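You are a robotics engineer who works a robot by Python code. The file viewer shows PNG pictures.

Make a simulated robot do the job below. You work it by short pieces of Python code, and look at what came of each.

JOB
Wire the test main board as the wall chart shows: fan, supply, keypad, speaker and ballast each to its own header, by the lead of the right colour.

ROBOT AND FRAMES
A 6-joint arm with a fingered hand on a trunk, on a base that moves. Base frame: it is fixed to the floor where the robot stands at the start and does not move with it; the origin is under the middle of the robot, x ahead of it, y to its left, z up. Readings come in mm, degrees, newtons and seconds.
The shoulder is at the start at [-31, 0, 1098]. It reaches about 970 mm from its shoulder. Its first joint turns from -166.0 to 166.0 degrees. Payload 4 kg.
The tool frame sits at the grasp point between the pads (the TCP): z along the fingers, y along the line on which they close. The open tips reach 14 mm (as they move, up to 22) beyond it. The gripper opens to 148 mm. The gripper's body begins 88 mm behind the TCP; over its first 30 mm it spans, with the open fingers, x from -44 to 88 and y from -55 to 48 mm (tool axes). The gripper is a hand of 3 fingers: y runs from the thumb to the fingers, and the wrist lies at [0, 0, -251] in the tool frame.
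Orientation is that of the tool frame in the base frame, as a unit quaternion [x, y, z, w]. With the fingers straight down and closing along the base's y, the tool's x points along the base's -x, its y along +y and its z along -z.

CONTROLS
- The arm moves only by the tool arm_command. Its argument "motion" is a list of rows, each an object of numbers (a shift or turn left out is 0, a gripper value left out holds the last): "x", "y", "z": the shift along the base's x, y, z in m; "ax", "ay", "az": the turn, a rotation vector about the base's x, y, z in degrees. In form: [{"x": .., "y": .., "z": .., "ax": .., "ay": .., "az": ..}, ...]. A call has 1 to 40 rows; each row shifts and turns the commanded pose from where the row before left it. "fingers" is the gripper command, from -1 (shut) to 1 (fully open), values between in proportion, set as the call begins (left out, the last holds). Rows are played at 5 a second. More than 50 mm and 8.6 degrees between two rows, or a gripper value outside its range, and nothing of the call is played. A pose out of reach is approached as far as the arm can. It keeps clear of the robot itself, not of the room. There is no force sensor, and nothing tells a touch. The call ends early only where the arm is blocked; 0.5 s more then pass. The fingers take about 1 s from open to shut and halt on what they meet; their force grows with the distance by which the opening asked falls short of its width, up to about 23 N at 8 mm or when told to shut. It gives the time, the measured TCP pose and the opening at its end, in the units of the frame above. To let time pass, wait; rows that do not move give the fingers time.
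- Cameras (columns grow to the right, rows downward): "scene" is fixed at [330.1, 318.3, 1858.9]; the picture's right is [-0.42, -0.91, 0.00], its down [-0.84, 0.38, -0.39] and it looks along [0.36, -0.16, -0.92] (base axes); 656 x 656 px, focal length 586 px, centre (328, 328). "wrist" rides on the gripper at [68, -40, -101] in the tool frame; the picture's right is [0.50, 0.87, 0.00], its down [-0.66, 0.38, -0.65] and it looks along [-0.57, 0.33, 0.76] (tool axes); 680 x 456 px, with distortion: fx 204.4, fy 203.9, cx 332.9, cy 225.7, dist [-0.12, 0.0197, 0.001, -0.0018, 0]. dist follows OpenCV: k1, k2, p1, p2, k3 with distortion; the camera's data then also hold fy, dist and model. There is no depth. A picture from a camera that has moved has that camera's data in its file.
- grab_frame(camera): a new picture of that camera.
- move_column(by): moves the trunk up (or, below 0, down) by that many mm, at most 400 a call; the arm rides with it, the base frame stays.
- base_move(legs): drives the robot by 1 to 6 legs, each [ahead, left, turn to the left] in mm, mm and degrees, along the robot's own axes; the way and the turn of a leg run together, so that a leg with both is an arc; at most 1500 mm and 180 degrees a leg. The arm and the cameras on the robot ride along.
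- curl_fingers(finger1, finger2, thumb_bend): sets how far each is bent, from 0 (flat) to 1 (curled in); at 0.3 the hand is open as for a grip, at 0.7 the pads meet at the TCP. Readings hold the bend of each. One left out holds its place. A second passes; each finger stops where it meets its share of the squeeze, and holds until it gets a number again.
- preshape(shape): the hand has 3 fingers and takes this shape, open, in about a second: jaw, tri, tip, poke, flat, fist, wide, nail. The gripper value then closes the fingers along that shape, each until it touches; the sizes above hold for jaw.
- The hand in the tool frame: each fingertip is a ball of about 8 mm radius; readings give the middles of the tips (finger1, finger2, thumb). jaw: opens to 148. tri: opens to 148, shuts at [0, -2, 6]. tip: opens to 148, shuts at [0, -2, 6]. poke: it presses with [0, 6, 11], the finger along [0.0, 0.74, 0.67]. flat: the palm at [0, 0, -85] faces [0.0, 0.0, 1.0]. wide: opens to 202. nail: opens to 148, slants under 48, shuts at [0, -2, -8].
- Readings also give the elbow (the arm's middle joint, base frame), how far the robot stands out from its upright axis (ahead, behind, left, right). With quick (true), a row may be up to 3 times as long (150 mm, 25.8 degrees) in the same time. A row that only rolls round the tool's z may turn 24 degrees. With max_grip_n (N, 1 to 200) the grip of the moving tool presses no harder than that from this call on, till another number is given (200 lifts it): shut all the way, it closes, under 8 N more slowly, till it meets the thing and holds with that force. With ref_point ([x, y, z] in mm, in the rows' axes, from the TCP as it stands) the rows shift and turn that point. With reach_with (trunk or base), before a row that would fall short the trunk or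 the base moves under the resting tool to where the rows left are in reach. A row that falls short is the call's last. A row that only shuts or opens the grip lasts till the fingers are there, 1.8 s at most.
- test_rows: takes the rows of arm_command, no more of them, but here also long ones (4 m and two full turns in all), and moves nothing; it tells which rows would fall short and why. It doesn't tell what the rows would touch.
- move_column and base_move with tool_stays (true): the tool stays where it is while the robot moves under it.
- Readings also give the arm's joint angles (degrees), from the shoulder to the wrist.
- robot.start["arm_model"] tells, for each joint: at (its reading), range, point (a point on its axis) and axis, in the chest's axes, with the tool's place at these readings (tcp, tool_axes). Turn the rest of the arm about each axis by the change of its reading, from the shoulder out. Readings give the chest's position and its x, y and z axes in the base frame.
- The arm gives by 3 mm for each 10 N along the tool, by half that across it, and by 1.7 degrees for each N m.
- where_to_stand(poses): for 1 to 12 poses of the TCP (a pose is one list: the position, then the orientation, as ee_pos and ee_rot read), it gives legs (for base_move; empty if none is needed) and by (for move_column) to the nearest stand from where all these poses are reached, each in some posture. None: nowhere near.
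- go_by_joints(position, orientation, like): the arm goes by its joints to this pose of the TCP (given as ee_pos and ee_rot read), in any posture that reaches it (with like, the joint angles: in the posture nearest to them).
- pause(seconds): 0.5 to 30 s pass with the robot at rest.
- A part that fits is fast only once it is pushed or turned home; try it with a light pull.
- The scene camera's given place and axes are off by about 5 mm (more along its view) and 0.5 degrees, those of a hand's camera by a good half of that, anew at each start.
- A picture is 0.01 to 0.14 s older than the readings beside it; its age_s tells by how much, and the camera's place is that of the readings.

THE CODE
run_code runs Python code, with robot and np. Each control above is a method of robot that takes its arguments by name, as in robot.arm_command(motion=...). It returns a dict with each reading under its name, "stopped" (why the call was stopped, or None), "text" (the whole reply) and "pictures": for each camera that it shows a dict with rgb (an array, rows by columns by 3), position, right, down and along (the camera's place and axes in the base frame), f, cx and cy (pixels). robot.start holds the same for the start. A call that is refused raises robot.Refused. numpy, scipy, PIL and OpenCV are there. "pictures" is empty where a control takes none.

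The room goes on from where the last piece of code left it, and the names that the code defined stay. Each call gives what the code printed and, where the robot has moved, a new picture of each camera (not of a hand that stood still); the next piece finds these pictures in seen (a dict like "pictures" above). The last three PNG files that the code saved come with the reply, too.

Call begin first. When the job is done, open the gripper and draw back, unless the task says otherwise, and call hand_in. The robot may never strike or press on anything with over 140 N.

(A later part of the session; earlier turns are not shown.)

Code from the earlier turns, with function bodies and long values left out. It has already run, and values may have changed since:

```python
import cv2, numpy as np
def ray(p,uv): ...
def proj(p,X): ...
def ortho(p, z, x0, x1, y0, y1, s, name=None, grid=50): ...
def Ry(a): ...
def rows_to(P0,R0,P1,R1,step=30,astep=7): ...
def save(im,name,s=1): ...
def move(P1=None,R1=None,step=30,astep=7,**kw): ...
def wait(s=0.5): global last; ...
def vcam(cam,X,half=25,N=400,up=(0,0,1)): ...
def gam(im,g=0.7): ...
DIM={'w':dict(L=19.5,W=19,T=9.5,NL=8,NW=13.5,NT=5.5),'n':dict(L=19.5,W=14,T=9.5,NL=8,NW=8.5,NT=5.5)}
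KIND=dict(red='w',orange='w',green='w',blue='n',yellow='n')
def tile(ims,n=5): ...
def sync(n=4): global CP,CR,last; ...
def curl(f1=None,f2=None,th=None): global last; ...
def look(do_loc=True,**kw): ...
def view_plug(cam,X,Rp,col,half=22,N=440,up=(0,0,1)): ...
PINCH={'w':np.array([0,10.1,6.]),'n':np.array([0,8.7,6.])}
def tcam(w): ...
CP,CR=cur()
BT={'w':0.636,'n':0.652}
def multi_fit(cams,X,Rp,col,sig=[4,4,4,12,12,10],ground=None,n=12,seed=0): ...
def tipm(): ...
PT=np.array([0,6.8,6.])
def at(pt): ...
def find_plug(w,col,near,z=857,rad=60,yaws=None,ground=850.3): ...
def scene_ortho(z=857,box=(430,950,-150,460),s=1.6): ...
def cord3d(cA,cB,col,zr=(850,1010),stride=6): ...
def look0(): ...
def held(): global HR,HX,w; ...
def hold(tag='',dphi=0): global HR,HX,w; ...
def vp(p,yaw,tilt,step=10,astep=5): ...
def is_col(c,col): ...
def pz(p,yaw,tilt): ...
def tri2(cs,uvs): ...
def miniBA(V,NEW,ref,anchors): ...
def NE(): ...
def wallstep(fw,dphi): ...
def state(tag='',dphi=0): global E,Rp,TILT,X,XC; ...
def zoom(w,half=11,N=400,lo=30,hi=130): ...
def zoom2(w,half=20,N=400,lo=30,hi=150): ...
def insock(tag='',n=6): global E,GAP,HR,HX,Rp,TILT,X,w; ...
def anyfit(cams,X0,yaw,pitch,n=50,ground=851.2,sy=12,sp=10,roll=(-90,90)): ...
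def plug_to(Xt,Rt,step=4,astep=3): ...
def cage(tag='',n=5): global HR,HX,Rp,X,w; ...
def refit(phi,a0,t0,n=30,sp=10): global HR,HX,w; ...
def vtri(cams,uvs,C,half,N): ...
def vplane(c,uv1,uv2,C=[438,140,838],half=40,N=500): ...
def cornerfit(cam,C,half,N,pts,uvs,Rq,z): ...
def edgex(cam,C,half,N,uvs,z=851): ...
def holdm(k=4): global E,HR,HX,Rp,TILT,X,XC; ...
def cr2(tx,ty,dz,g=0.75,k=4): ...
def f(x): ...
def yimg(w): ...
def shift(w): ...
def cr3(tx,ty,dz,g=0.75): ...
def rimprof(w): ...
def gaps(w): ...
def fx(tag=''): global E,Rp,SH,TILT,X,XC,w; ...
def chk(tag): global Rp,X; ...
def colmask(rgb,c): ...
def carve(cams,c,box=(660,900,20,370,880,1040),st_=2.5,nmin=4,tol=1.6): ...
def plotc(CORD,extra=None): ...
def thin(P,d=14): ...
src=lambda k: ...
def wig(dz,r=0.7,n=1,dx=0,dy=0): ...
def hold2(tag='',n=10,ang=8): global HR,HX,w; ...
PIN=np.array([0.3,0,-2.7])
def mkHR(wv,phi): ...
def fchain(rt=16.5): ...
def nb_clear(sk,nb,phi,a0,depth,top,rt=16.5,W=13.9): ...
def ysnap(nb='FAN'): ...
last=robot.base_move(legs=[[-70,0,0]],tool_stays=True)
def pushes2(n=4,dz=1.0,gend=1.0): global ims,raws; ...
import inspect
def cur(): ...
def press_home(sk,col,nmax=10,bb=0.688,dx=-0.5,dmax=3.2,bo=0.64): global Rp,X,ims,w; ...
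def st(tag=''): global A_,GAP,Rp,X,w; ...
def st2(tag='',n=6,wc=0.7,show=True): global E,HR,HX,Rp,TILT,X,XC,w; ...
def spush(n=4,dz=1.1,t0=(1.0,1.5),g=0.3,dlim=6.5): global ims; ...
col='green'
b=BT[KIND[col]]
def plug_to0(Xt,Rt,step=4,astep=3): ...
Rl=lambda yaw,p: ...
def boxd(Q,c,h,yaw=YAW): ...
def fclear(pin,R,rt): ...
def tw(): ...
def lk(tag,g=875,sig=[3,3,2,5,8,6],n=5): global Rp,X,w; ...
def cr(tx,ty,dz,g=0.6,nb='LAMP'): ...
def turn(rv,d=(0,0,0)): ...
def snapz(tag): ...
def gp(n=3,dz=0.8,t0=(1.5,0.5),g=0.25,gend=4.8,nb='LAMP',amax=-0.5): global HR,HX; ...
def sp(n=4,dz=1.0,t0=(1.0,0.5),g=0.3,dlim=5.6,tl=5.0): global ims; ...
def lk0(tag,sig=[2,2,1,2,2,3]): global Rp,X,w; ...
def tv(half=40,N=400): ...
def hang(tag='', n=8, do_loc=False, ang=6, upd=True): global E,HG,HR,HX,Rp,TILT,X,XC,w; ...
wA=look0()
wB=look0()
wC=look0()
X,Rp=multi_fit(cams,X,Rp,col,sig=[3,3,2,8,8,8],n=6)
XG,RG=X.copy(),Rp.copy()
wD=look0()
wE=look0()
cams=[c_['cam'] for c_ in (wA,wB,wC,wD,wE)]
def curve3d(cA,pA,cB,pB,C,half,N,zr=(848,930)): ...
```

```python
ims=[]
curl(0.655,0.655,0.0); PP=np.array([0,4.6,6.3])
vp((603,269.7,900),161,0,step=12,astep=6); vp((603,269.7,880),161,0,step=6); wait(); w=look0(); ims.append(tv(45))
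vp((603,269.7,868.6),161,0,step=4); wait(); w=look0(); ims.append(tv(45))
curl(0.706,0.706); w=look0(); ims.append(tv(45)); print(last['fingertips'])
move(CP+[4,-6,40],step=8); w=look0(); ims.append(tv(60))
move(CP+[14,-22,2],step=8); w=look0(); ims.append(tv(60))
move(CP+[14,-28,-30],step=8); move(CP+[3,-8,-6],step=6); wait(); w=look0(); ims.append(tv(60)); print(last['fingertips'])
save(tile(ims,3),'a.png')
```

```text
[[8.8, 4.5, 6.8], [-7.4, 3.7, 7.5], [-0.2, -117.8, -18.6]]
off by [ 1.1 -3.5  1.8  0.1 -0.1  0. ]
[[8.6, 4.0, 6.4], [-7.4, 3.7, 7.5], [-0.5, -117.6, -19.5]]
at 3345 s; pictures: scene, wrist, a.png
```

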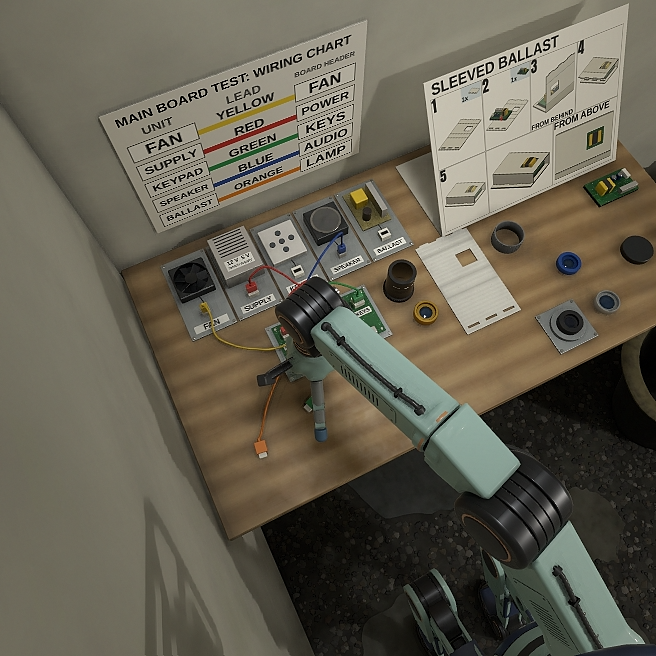

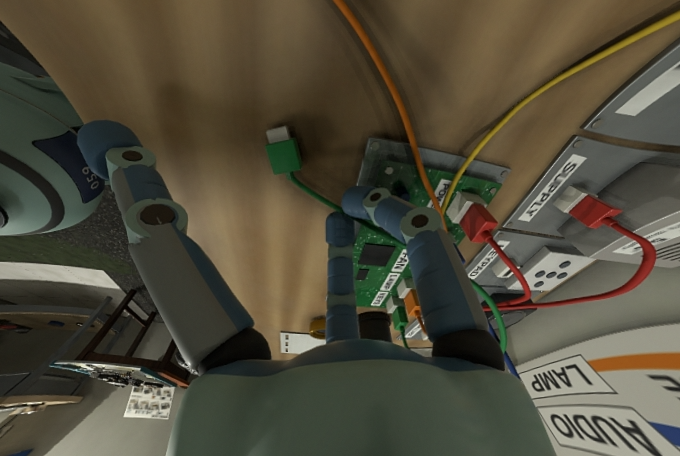

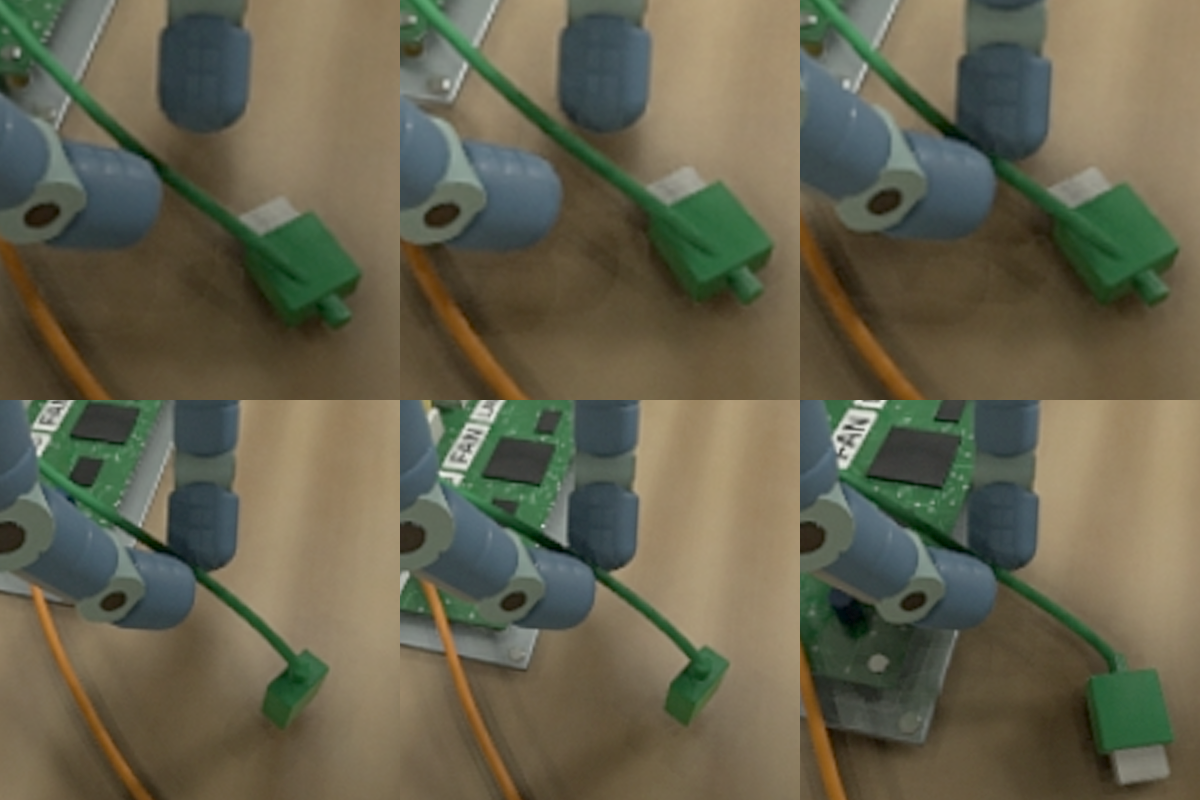

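```python
import inspect
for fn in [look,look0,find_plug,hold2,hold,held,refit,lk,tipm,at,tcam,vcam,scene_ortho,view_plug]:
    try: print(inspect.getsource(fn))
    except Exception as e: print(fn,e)
print(DIM,BT,PINCH,KIND,PT,PIN,b)
s=robot.grab_frame(camera='scene')['pictures']['scene']
save(ortho(s,856,420,900,-120,440,2,grid=50),'a.png')
wv=robot.grab_frame(camera='wrist')['pictures']['wrist']; save(wv['rgb'],'b.png',1.5)
print(last['text'])
```

```text
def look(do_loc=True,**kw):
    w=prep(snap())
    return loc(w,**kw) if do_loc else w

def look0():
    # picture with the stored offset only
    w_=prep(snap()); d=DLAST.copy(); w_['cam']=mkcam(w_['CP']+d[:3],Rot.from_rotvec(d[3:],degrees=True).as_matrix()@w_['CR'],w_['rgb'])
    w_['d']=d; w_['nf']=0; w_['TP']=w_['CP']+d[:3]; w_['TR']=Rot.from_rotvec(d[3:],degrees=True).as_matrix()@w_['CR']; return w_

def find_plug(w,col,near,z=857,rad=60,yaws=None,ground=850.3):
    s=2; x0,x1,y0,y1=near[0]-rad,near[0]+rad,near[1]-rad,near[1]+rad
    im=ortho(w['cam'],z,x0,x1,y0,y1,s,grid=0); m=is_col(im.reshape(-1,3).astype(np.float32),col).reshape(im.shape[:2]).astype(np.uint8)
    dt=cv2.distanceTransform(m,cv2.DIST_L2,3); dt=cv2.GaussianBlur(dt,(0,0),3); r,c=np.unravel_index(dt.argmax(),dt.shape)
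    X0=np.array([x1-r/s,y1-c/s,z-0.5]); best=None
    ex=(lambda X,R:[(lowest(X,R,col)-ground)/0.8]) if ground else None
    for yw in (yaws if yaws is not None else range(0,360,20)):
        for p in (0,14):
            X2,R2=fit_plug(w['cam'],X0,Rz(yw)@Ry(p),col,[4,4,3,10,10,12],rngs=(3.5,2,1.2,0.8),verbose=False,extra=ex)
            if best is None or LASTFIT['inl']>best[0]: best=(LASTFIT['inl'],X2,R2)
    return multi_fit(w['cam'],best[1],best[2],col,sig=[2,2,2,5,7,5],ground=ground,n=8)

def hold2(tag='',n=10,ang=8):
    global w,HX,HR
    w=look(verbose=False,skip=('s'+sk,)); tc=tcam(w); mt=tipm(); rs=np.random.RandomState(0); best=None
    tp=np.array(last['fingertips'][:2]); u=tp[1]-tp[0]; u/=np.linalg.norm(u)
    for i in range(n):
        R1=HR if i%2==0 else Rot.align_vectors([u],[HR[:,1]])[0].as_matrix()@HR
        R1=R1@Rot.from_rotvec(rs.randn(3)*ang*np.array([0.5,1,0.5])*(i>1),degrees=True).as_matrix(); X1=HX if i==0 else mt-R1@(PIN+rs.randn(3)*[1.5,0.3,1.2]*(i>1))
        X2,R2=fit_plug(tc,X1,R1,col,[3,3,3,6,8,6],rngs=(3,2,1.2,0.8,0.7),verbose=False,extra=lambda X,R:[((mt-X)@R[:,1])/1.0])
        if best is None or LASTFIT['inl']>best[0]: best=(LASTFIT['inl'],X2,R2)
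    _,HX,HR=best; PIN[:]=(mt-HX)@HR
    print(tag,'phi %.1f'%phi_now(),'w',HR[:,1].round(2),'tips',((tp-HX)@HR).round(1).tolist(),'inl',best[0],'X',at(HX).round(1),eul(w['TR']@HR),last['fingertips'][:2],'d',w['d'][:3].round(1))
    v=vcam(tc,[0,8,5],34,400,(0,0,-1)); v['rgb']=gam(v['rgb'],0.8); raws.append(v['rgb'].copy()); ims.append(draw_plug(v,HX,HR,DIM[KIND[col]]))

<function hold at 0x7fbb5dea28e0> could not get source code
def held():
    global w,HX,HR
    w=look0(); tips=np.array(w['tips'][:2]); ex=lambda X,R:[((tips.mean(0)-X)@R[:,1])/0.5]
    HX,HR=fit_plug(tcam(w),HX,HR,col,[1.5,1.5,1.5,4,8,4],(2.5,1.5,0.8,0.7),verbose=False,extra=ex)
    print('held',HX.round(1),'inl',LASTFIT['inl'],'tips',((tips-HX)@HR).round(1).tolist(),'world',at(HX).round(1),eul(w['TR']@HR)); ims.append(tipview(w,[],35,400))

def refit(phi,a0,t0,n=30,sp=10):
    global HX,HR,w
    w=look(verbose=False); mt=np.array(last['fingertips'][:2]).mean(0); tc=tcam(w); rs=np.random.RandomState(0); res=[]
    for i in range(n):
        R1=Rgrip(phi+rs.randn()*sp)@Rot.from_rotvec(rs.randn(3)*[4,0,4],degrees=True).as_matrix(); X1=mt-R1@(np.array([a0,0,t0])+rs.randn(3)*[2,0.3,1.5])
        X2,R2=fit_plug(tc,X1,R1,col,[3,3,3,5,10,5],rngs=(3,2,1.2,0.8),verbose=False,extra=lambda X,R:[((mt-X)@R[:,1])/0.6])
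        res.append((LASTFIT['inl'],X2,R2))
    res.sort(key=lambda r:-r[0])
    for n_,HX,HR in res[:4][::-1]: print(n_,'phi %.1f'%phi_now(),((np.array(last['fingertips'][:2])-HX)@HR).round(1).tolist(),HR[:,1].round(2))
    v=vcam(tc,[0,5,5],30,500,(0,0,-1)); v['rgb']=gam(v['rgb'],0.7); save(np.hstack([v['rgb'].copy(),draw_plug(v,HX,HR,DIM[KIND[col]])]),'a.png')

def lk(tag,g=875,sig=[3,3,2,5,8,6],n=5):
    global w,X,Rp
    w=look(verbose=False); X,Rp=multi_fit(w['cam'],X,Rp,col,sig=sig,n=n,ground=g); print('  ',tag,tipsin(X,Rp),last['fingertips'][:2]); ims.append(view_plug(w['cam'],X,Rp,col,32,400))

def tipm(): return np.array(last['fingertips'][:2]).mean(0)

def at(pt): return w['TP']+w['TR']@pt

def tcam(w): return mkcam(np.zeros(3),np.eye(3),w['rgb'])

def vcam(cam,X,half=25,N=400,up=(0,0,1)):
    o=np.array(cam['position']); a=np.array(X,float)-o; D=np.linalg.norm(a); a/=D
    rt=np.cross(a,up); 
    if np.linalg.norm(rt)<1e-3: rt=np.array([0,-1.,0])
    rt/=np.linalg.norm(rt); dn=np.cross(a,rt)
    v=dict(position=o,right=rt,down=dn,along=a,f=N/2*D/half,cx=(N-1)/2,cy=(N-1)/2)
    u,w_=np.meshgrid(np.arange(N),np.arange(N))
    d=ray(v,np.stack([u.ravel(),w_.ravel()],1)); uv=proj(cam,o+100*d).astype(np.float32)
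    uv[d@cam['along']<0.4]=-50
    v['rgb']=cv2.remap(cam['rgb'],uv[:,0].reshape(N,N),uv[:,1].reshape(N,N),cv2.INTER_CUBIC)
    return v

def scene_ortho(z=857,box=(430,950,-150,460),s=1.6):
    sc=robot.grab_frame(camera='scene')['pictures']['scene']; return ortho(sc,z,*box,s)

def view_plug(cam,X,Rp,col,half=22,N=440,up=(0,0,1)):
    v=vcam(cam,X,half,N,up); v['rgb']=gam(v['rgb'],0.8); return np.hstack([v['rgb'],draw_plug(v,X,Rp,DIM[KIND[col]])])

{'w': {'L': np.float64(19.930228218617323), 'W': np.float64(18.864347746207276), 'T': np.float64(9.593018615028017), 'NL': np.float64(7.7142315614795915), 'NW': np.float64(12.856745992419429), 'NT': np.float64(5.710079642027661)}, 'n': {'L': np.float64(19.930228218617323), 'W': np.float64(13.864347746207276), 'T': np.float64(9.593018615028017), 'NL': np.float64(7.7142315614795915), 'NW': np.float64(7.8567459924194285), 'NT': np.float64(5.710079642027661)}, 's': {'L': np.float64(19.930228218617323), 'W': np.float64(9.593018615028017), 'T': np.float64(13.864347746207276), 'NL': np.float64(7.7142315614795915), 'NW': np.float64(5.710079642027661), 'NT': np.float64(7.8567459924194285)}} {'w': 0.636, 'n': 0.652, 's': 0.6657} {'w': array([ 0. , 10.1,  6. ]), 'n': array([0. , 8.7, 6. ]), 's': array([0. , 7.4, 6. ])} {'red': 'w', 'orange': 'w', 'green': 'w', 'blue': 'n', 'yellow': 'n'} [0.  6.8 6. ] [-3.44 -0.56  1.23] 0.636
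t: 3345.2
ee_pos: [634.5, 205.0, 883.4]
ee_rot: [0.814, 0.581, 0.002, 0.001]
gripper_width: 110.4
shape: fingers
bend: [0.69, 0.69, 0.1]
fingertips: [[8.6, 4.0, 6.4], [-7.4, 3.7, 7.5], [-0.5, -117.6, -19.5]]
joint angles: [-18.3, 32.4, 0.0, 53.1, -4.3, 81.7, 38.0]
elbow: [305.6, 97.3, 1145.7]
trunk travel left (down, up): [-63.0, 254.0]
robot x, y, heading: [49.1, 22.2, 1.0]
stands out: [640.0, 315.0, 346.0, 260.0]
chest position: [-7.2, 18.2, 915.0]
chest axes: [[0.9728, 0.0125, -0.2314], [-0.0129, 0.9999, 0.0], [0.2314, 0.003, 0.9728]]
at 3345 s; pictures: a.png, b.png
```

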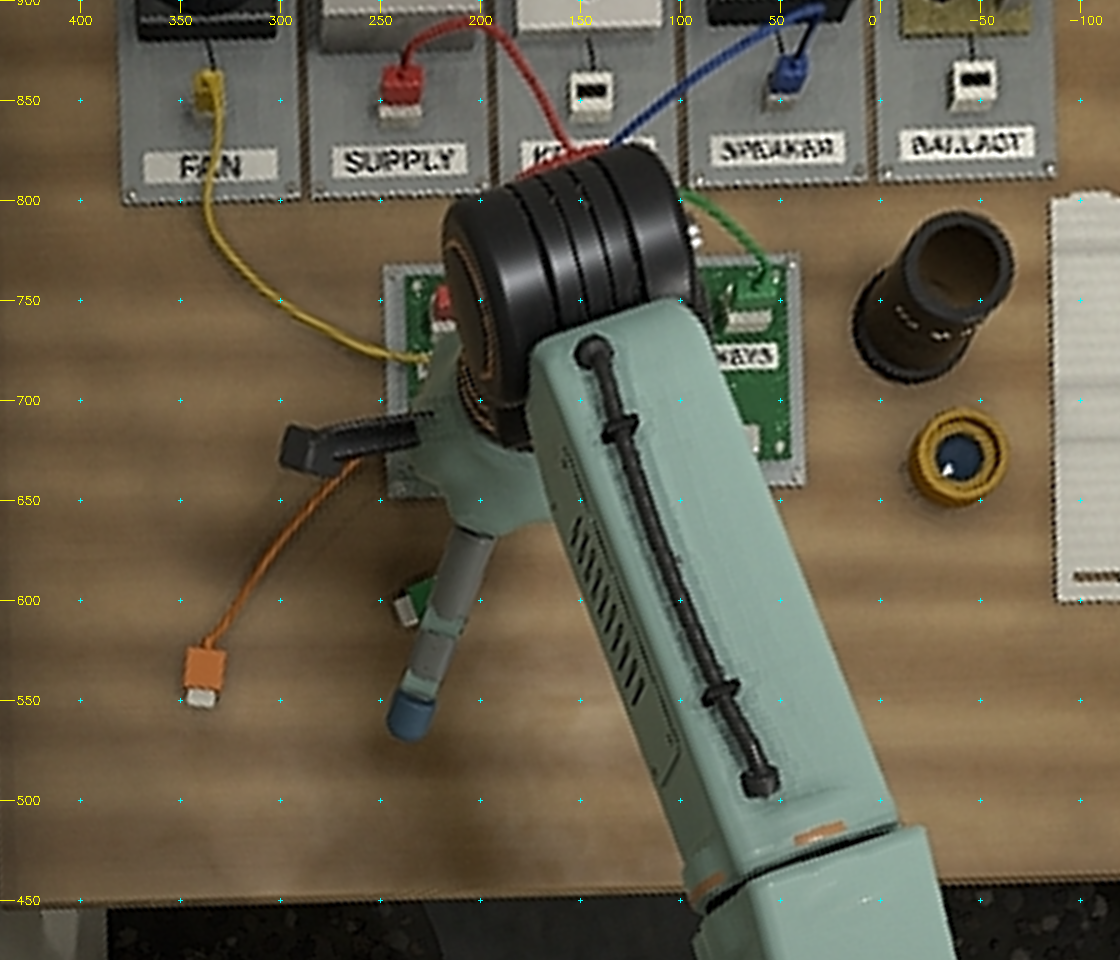

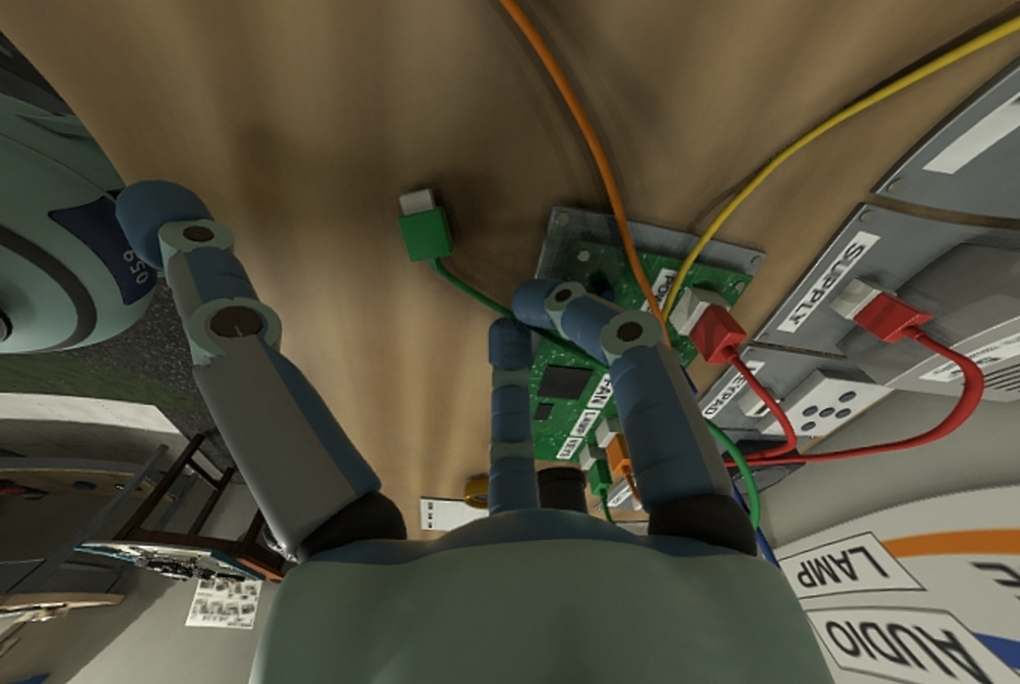

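```python
w=look(); X,Rp=find_plug(w,col,(595,237),rad=35,yaws=range(90,150,15))
print('pinch',at(PP).round(1),'hinge',(X-Rp[:,0]*16.1).round(1))
for a in [((480,105,915),178,0),((468,100,865),180,0)]:
    P,R=pz(*a); print(robot.test_rows(motion=rows_to(CP,CR,P,R,30,7))['text'][:200])
Wv=[]
def cview(half=60,N=450):
    global w
    w=look(verbose=False); p=at(PP); v=vcam(w['cam'],p+[-22,0,-22],half,N); v['rgb']=gam(v['rgb'],0.8); Wv.append(v['rgb']); print(p.round(1),last['fingertips'][:2]); return v
cview()
for p,yw in [((634,190,882),161),((630,178,894),163),((622,174,908),164)]:
    vp(p,yw,0,step=5); wait(); cview()
save(tile(Wv,2),'a.png')
```

```text
loc [-0.1  -0.68  0.8   0.02 -0.12  0.11] inl 16 / 20 med 0.10
multi [591.4 230.5 856.5] [111.7   8.5   0.1] (106, 120) lowest 850.3
pinch [637.7 206.1 876. ] hinge [597.3 215.7 858.9]
every row is in reach
fingertips at the last pose, as now bent (base frame): [[480.0, 113.0, 916.0], [479.0, 96.0, 915.0], [358.0, 108.0, 941.0]]
every row is in reach
fingertips at the last pose, as now bent (base frame): [[468.0, 107.0, 866.0], [468.0, 90.0, 865.0], [346.0, 98.0, 891.0]]
[637.7 206.1 876. ] [[8.6, 4.0, 6.4], [-7.4, 3.7, 7.5]]
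[633.1 190.3 882. ] [[8.6, 4.0, 6.4], [-7.4, 3.7, 7.5]]
[630.9 178.2 893.9] [[8.6, 4.0, 6.4], [-7.4, 3.7, 7.5]]
[621.9 174.8 907.2] [[8.6, 4.0, 6.4], [-7.4, 3.7, 7.5]]
at 3351 s; pictures: scene, wrist, a.png
```

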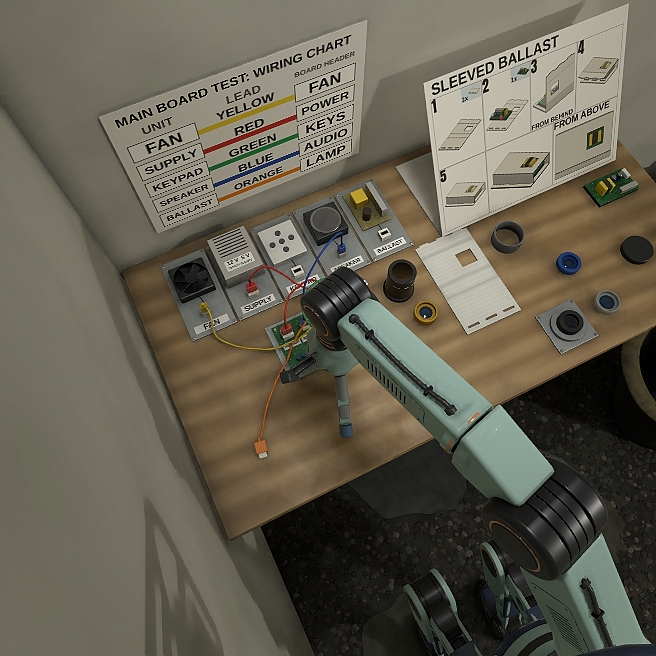

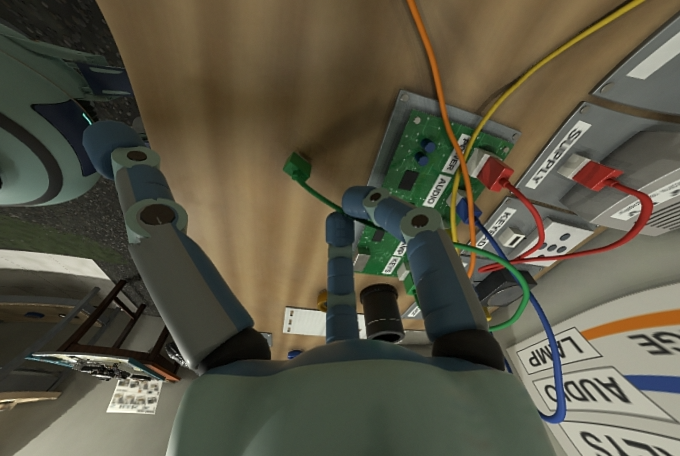

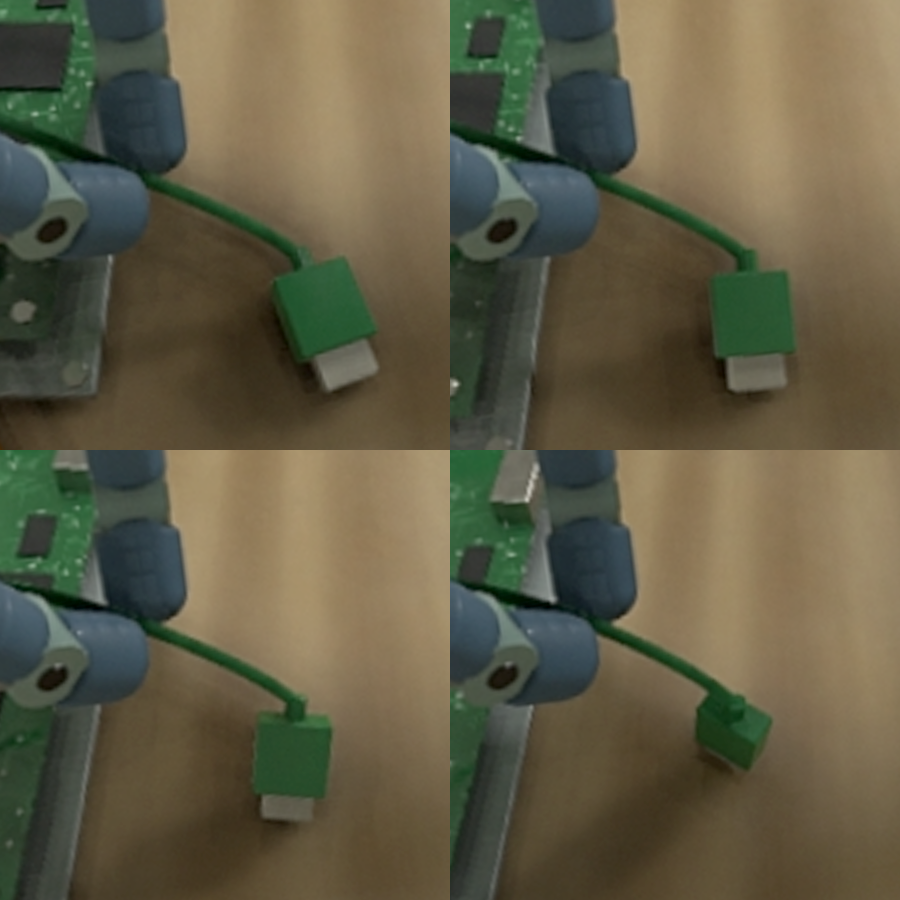

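```python
Wv=[];Ws=[]
for p,yw in [((615,172,914),164),((560,145,914),169),((510,120,914),173),((490,110,914),175)]:
    vp(p,yw,0,step=9); wait(); cview(); v=vcam(w['cam'],[690,100,905],75,450); Ws.append(gam(v['rgb'],0.8))
save(tile(Wv,2),'a.png'); save(tile(Ws,2),'b.png')
```

```text
[614.7 171.6 914.4] [[8.6, 4.0, 6.4], [-7.4, 3.7, 7.5]]
[558.3 143.  912.8] [[8.6, 4.0, 6.4], [-7.4, 3.7, 7.5]]
[512.2 119.6 914.4] [[8.6, 4.0, 6.4], [-7.4, 3.7, 7.5]]
[489.8 109.8 915.3] [[8.6, 4.0, 6.4], [-7.4, 3.7, 7.5]]
at 3359 s; pictures: scene, wrist, a.png, b.png
```

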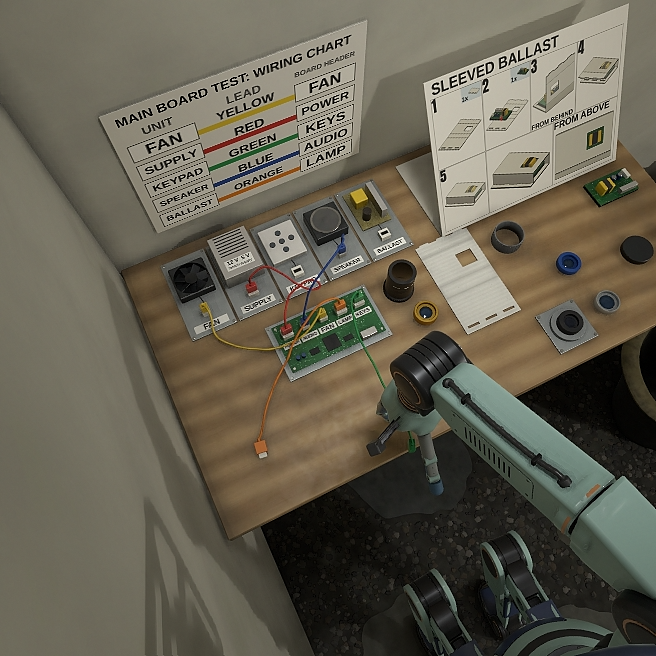

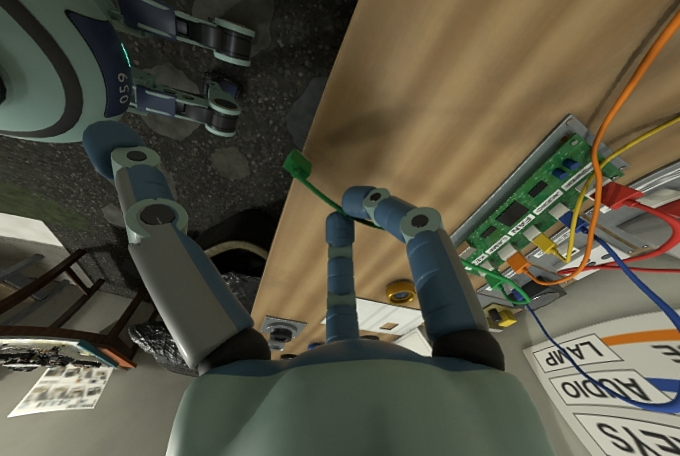

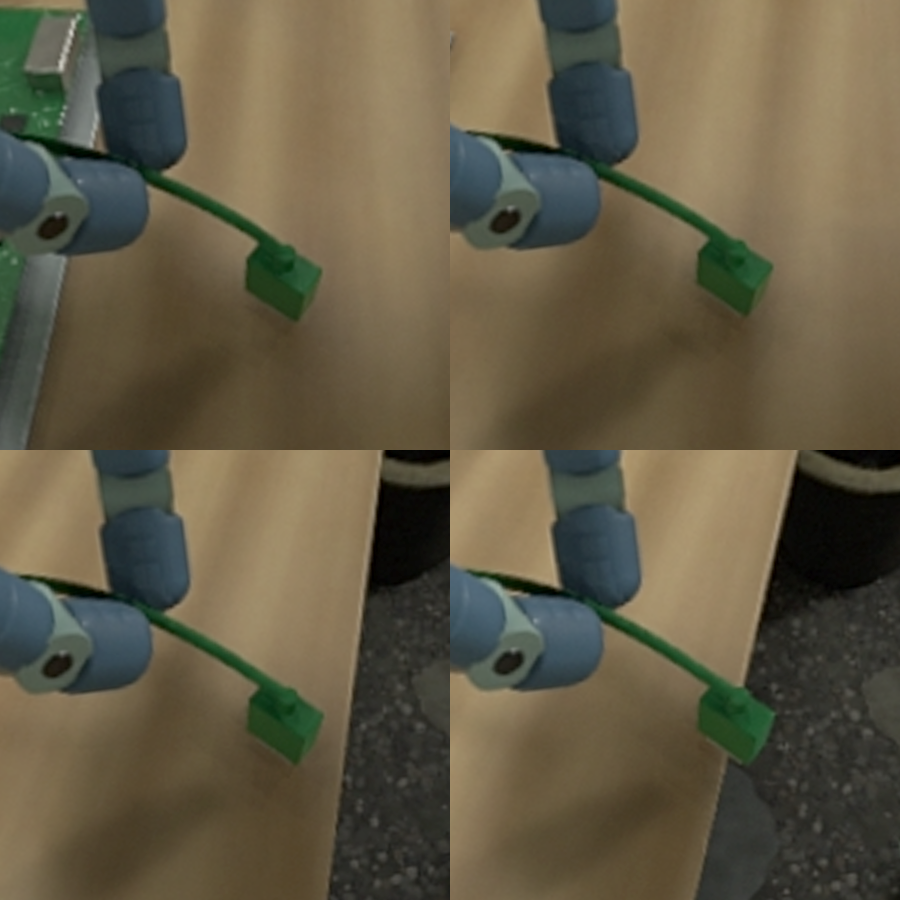

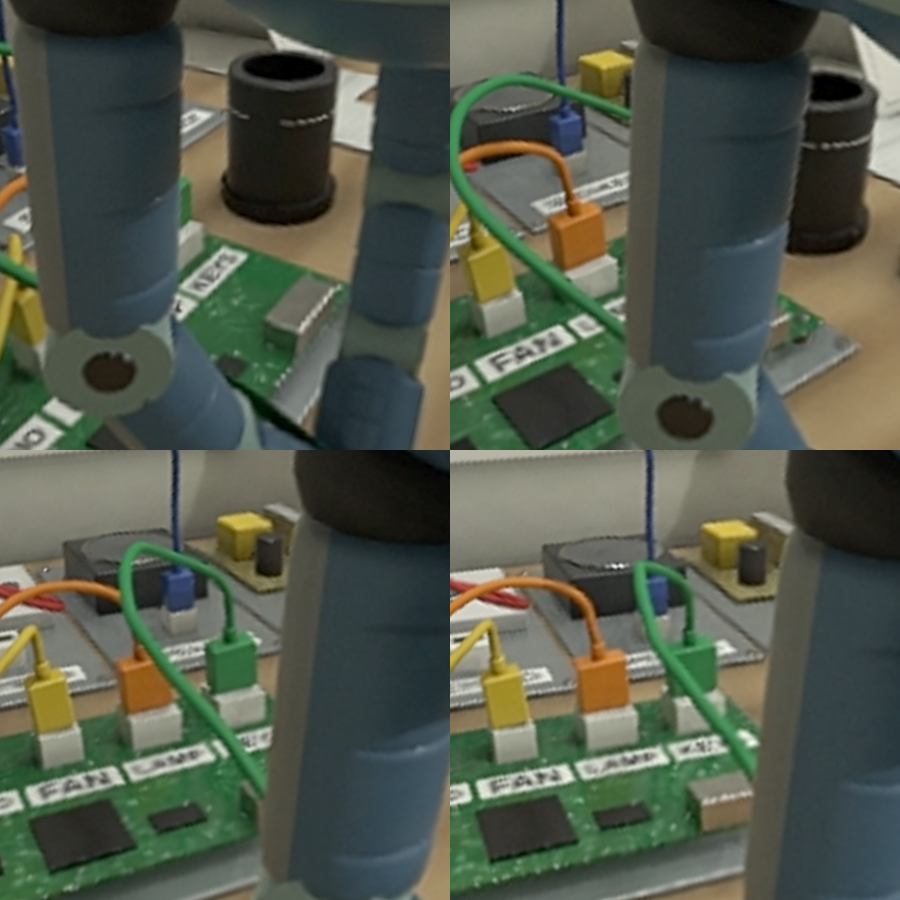

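```python
Wv=[];Ws=[];cams=[]
for p,yw in [((478,104,910),178),((477,103,890),180),((477,102,874),181),((483,102,871),181)]:
    vp(p,yw,0,step=5); wait(); cview(); cams.append(w['cam']); v=vcam(w['cam'],[690,100,905],75,450); Ws.append(gam(v['rgb'],0.8))
save(tile(Wv,2),'a.png'); save(tile(Ws,2),'b.png')
```

```text
[477.9 103.8 909.4] [[8.6, 4.0, 6.4], [-7.4, 3.7, 7.5]]
[475.9 104.1 890.9] [[8.6, 4.0, 6.4], [-7.4, 3.7, 7.5]]
[478.9 101.  873.6] [[8.6, 4.0, 6.4], [-7.4, 3.7, 7.5]]
[482.8 102.  870.4] [[8.6, 4.0, 6.4], [-7.4, 3.7, 7.5]]
at 3366 s; pictures: scene, wrist, a.png, b.png
```

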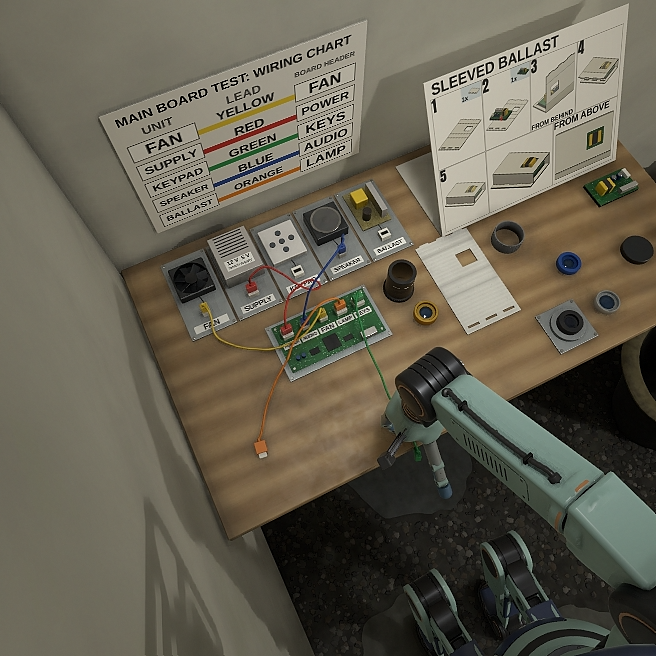

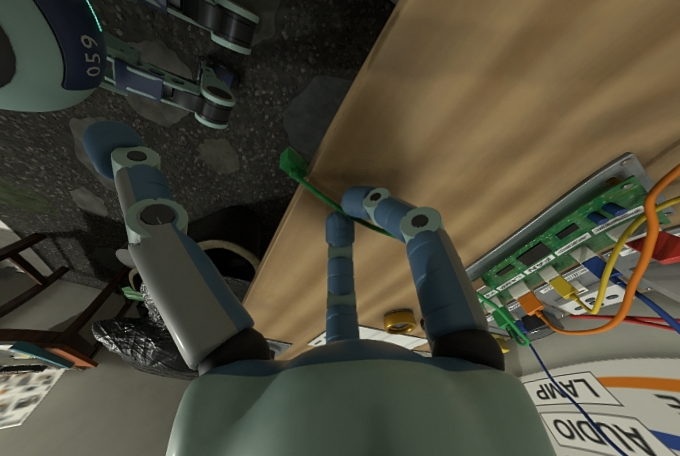

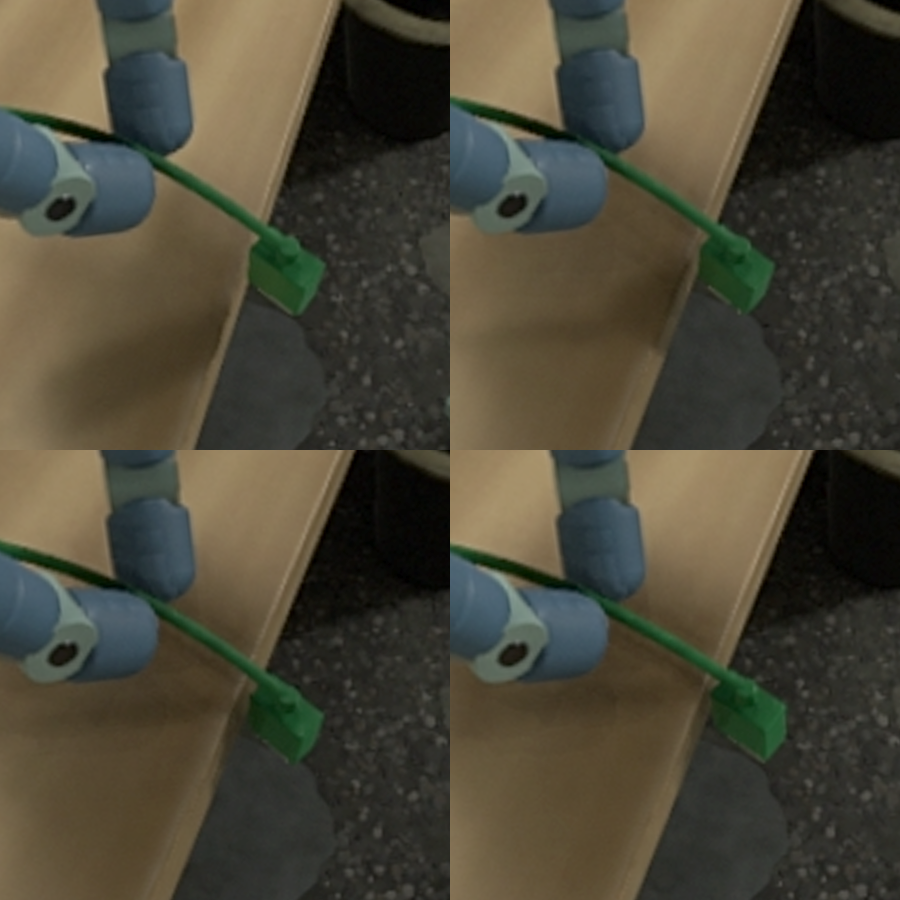

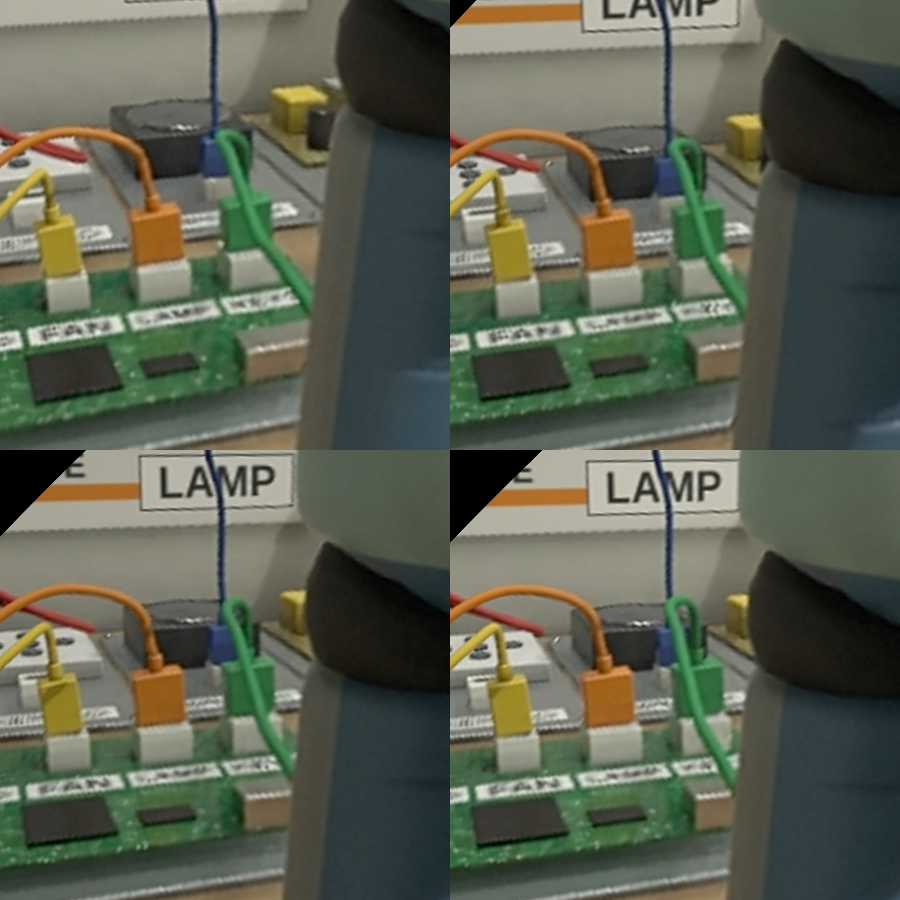

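```python
Wv=[];cams=[]
vp((486,102,865),181,0,step=3); wait(); cview(); cams.append(w['cam'])
R0=np.stack([[0,0,-1],[1,0,0],[0,-1,0]],1).astype(float); print(np.linalg.det(R0))
X,Rp=multi_fit(w['cam'],np.array([443.,106,834]),R0,col,sig=[5,5,5,15,8,8],n=12)
Wv.append(view_plug(w['cam'],X,Rp,col,25,450)[:,450:])
curl(0.675,0.675); wait(); cview()
curl(0.62,0.62); wait(1.5); cview(); cams.append(w['cam'])
save(tile(Wv,2),'a.png'); print(Rp.round(2))
```

```text
[486.6 102.1 864.8] [[8.6, 4.0, 6.4], [-7.4, 3.7, 7.5]]
1.0
multi [440.7  99.5 835.3] [-175.7   78.5  -88.6] (84, 115) lowest 816.7
[486.6 102.1 864.8] [[11.9, 7.1, 5.6], [-11.3, 7.1, 6.2]]
[486.6 102.1 864.8] [[19.2, 11.2, 6.2], [-18.5, 10.8, 5.7]]
[[-0.2   0.98  0.05]
 [-0.01  0.05 -1.  ]
 [-0.98 -0.2   0.  ]]
at 3372 s; pictures: scene, wrist, a.png
```

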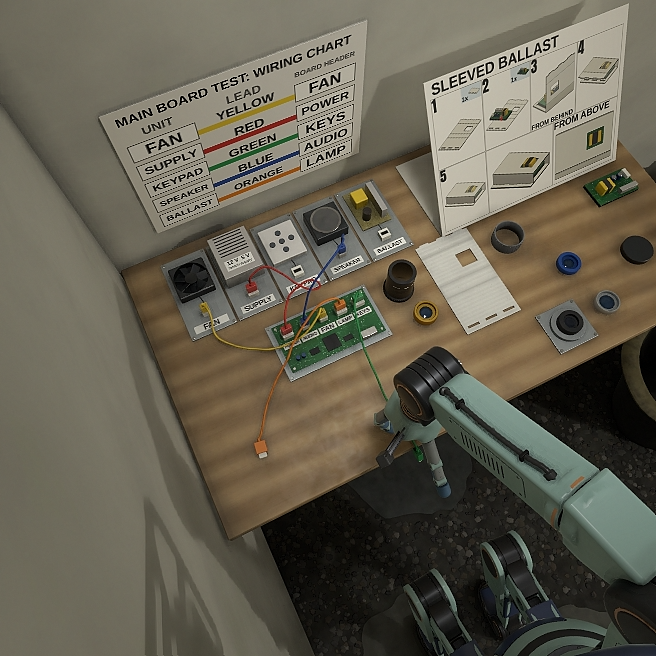

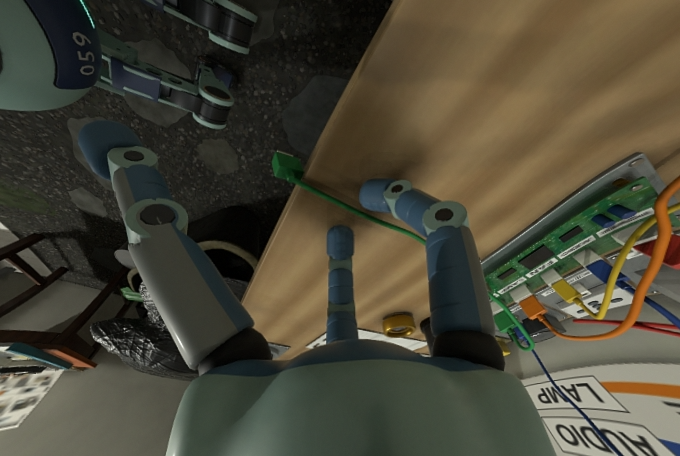

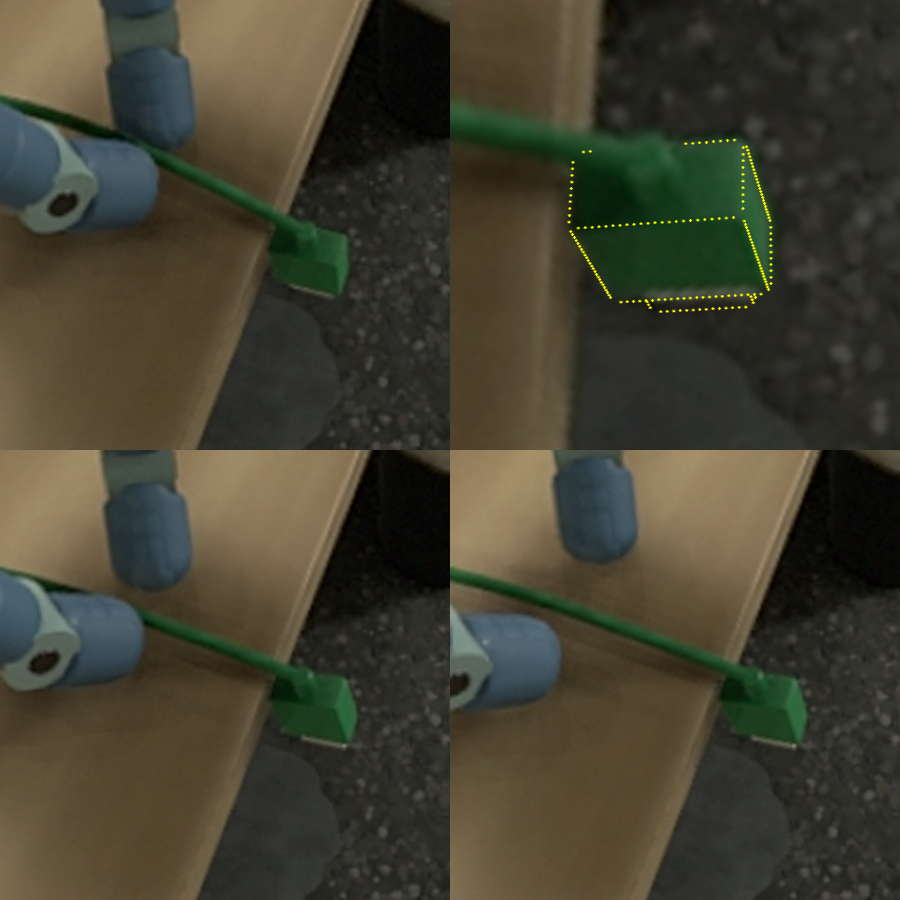

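```python
d=DIM['w']; DIM['S']=dict(L=d['L'],W=d['T'],T=d['W'],NL=d['NL'],NW=d['NT'],NT=d['NW']); BT['S']=BT['s']; PINCH['S']=PINCH['s'].copy(); KIND['green']='S'; b=BT['S']
vp((486,102,900),181,0,step=8)
last=robot.move_column(by=65,tool_stays=True); print(last['stopped'],last['chest position'])
last=robot.base_move(legs=[[-70,-35,0]],tool_stays=True); print(last['robot x, y, heading'],last['stopped'],last['joint angles']); sync(2); DLAST=np.zeros(6); wait()
w=look(srch=6)
PP=np.array([0,7.4,5.9]); cams=[];Wv=[]
vp((410,125,900),183,-5,step=15)
for p,yw,tl in [((405,150,862),150,-20),((402,122,862),183,-20),((415,112,872),195,-6)]:
    P,R=pz(p,yw,tl); t=robot.test_rows(motion=rows_to(CP,CR,P,R,30,7))['text']
    if 'every row' not in t: print(t); continue
    vp(p,yw,tl); wait(); w=look0(); cams.append(w['cam']); print(last['joint angles'])
R0=np.stack([[0,0,-1],[0,1,0],[1,0,0]],1).astype(float)@Ry(15)
print(R0.round(2))
X,Rp=multi_fit(cams,np.array([440.,100,835]),R0,col,sig=[6,6,6,10,12,8],n=14); print(Rp.round(2))
save(np.vstack([view_plug(c,X,Rp,col,28,400) for c in cams]),'a.png')
```

```text
None [-19.0, 18.4, 985.7]
[-24.1, -18.4, 0.6] None [-12.8, 20.0, 0.0, 85.0, -2.9, 63.4, 13.9]
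sync [483.8 101.8 906.9] [0.4 0.7 0.6]
loc [ 0.08 -0.48 -0.56  0.04  0.02 -0.04] inl 3 / 3 med 0.04
[-30.9, 9.8, 0.0, 114.7, -36.7, 40.9, 87.6]
[-21.2, 3.4, 0.0, 123.6, -24.7, 24.8, 39.0]
[-16.0, 9.0, 0.0, 109.0, -4.6, 44.9, 4.3]
[[-0.26  0.    0.97]
 [ 0.    1.    0.  ]
 [-0.97  0.   -0.26]]
multi [440.4  99.8 837.1] [-169.8   70.7 -172.8] (299, 395) lowest 818.2
[[-0.33 -0.06  0.94]
 [-0.06  1.    0.04]
 [-0.94 -0.04 -0.33]]
at 3388 s; pictures: scene, wrist, a.png
```

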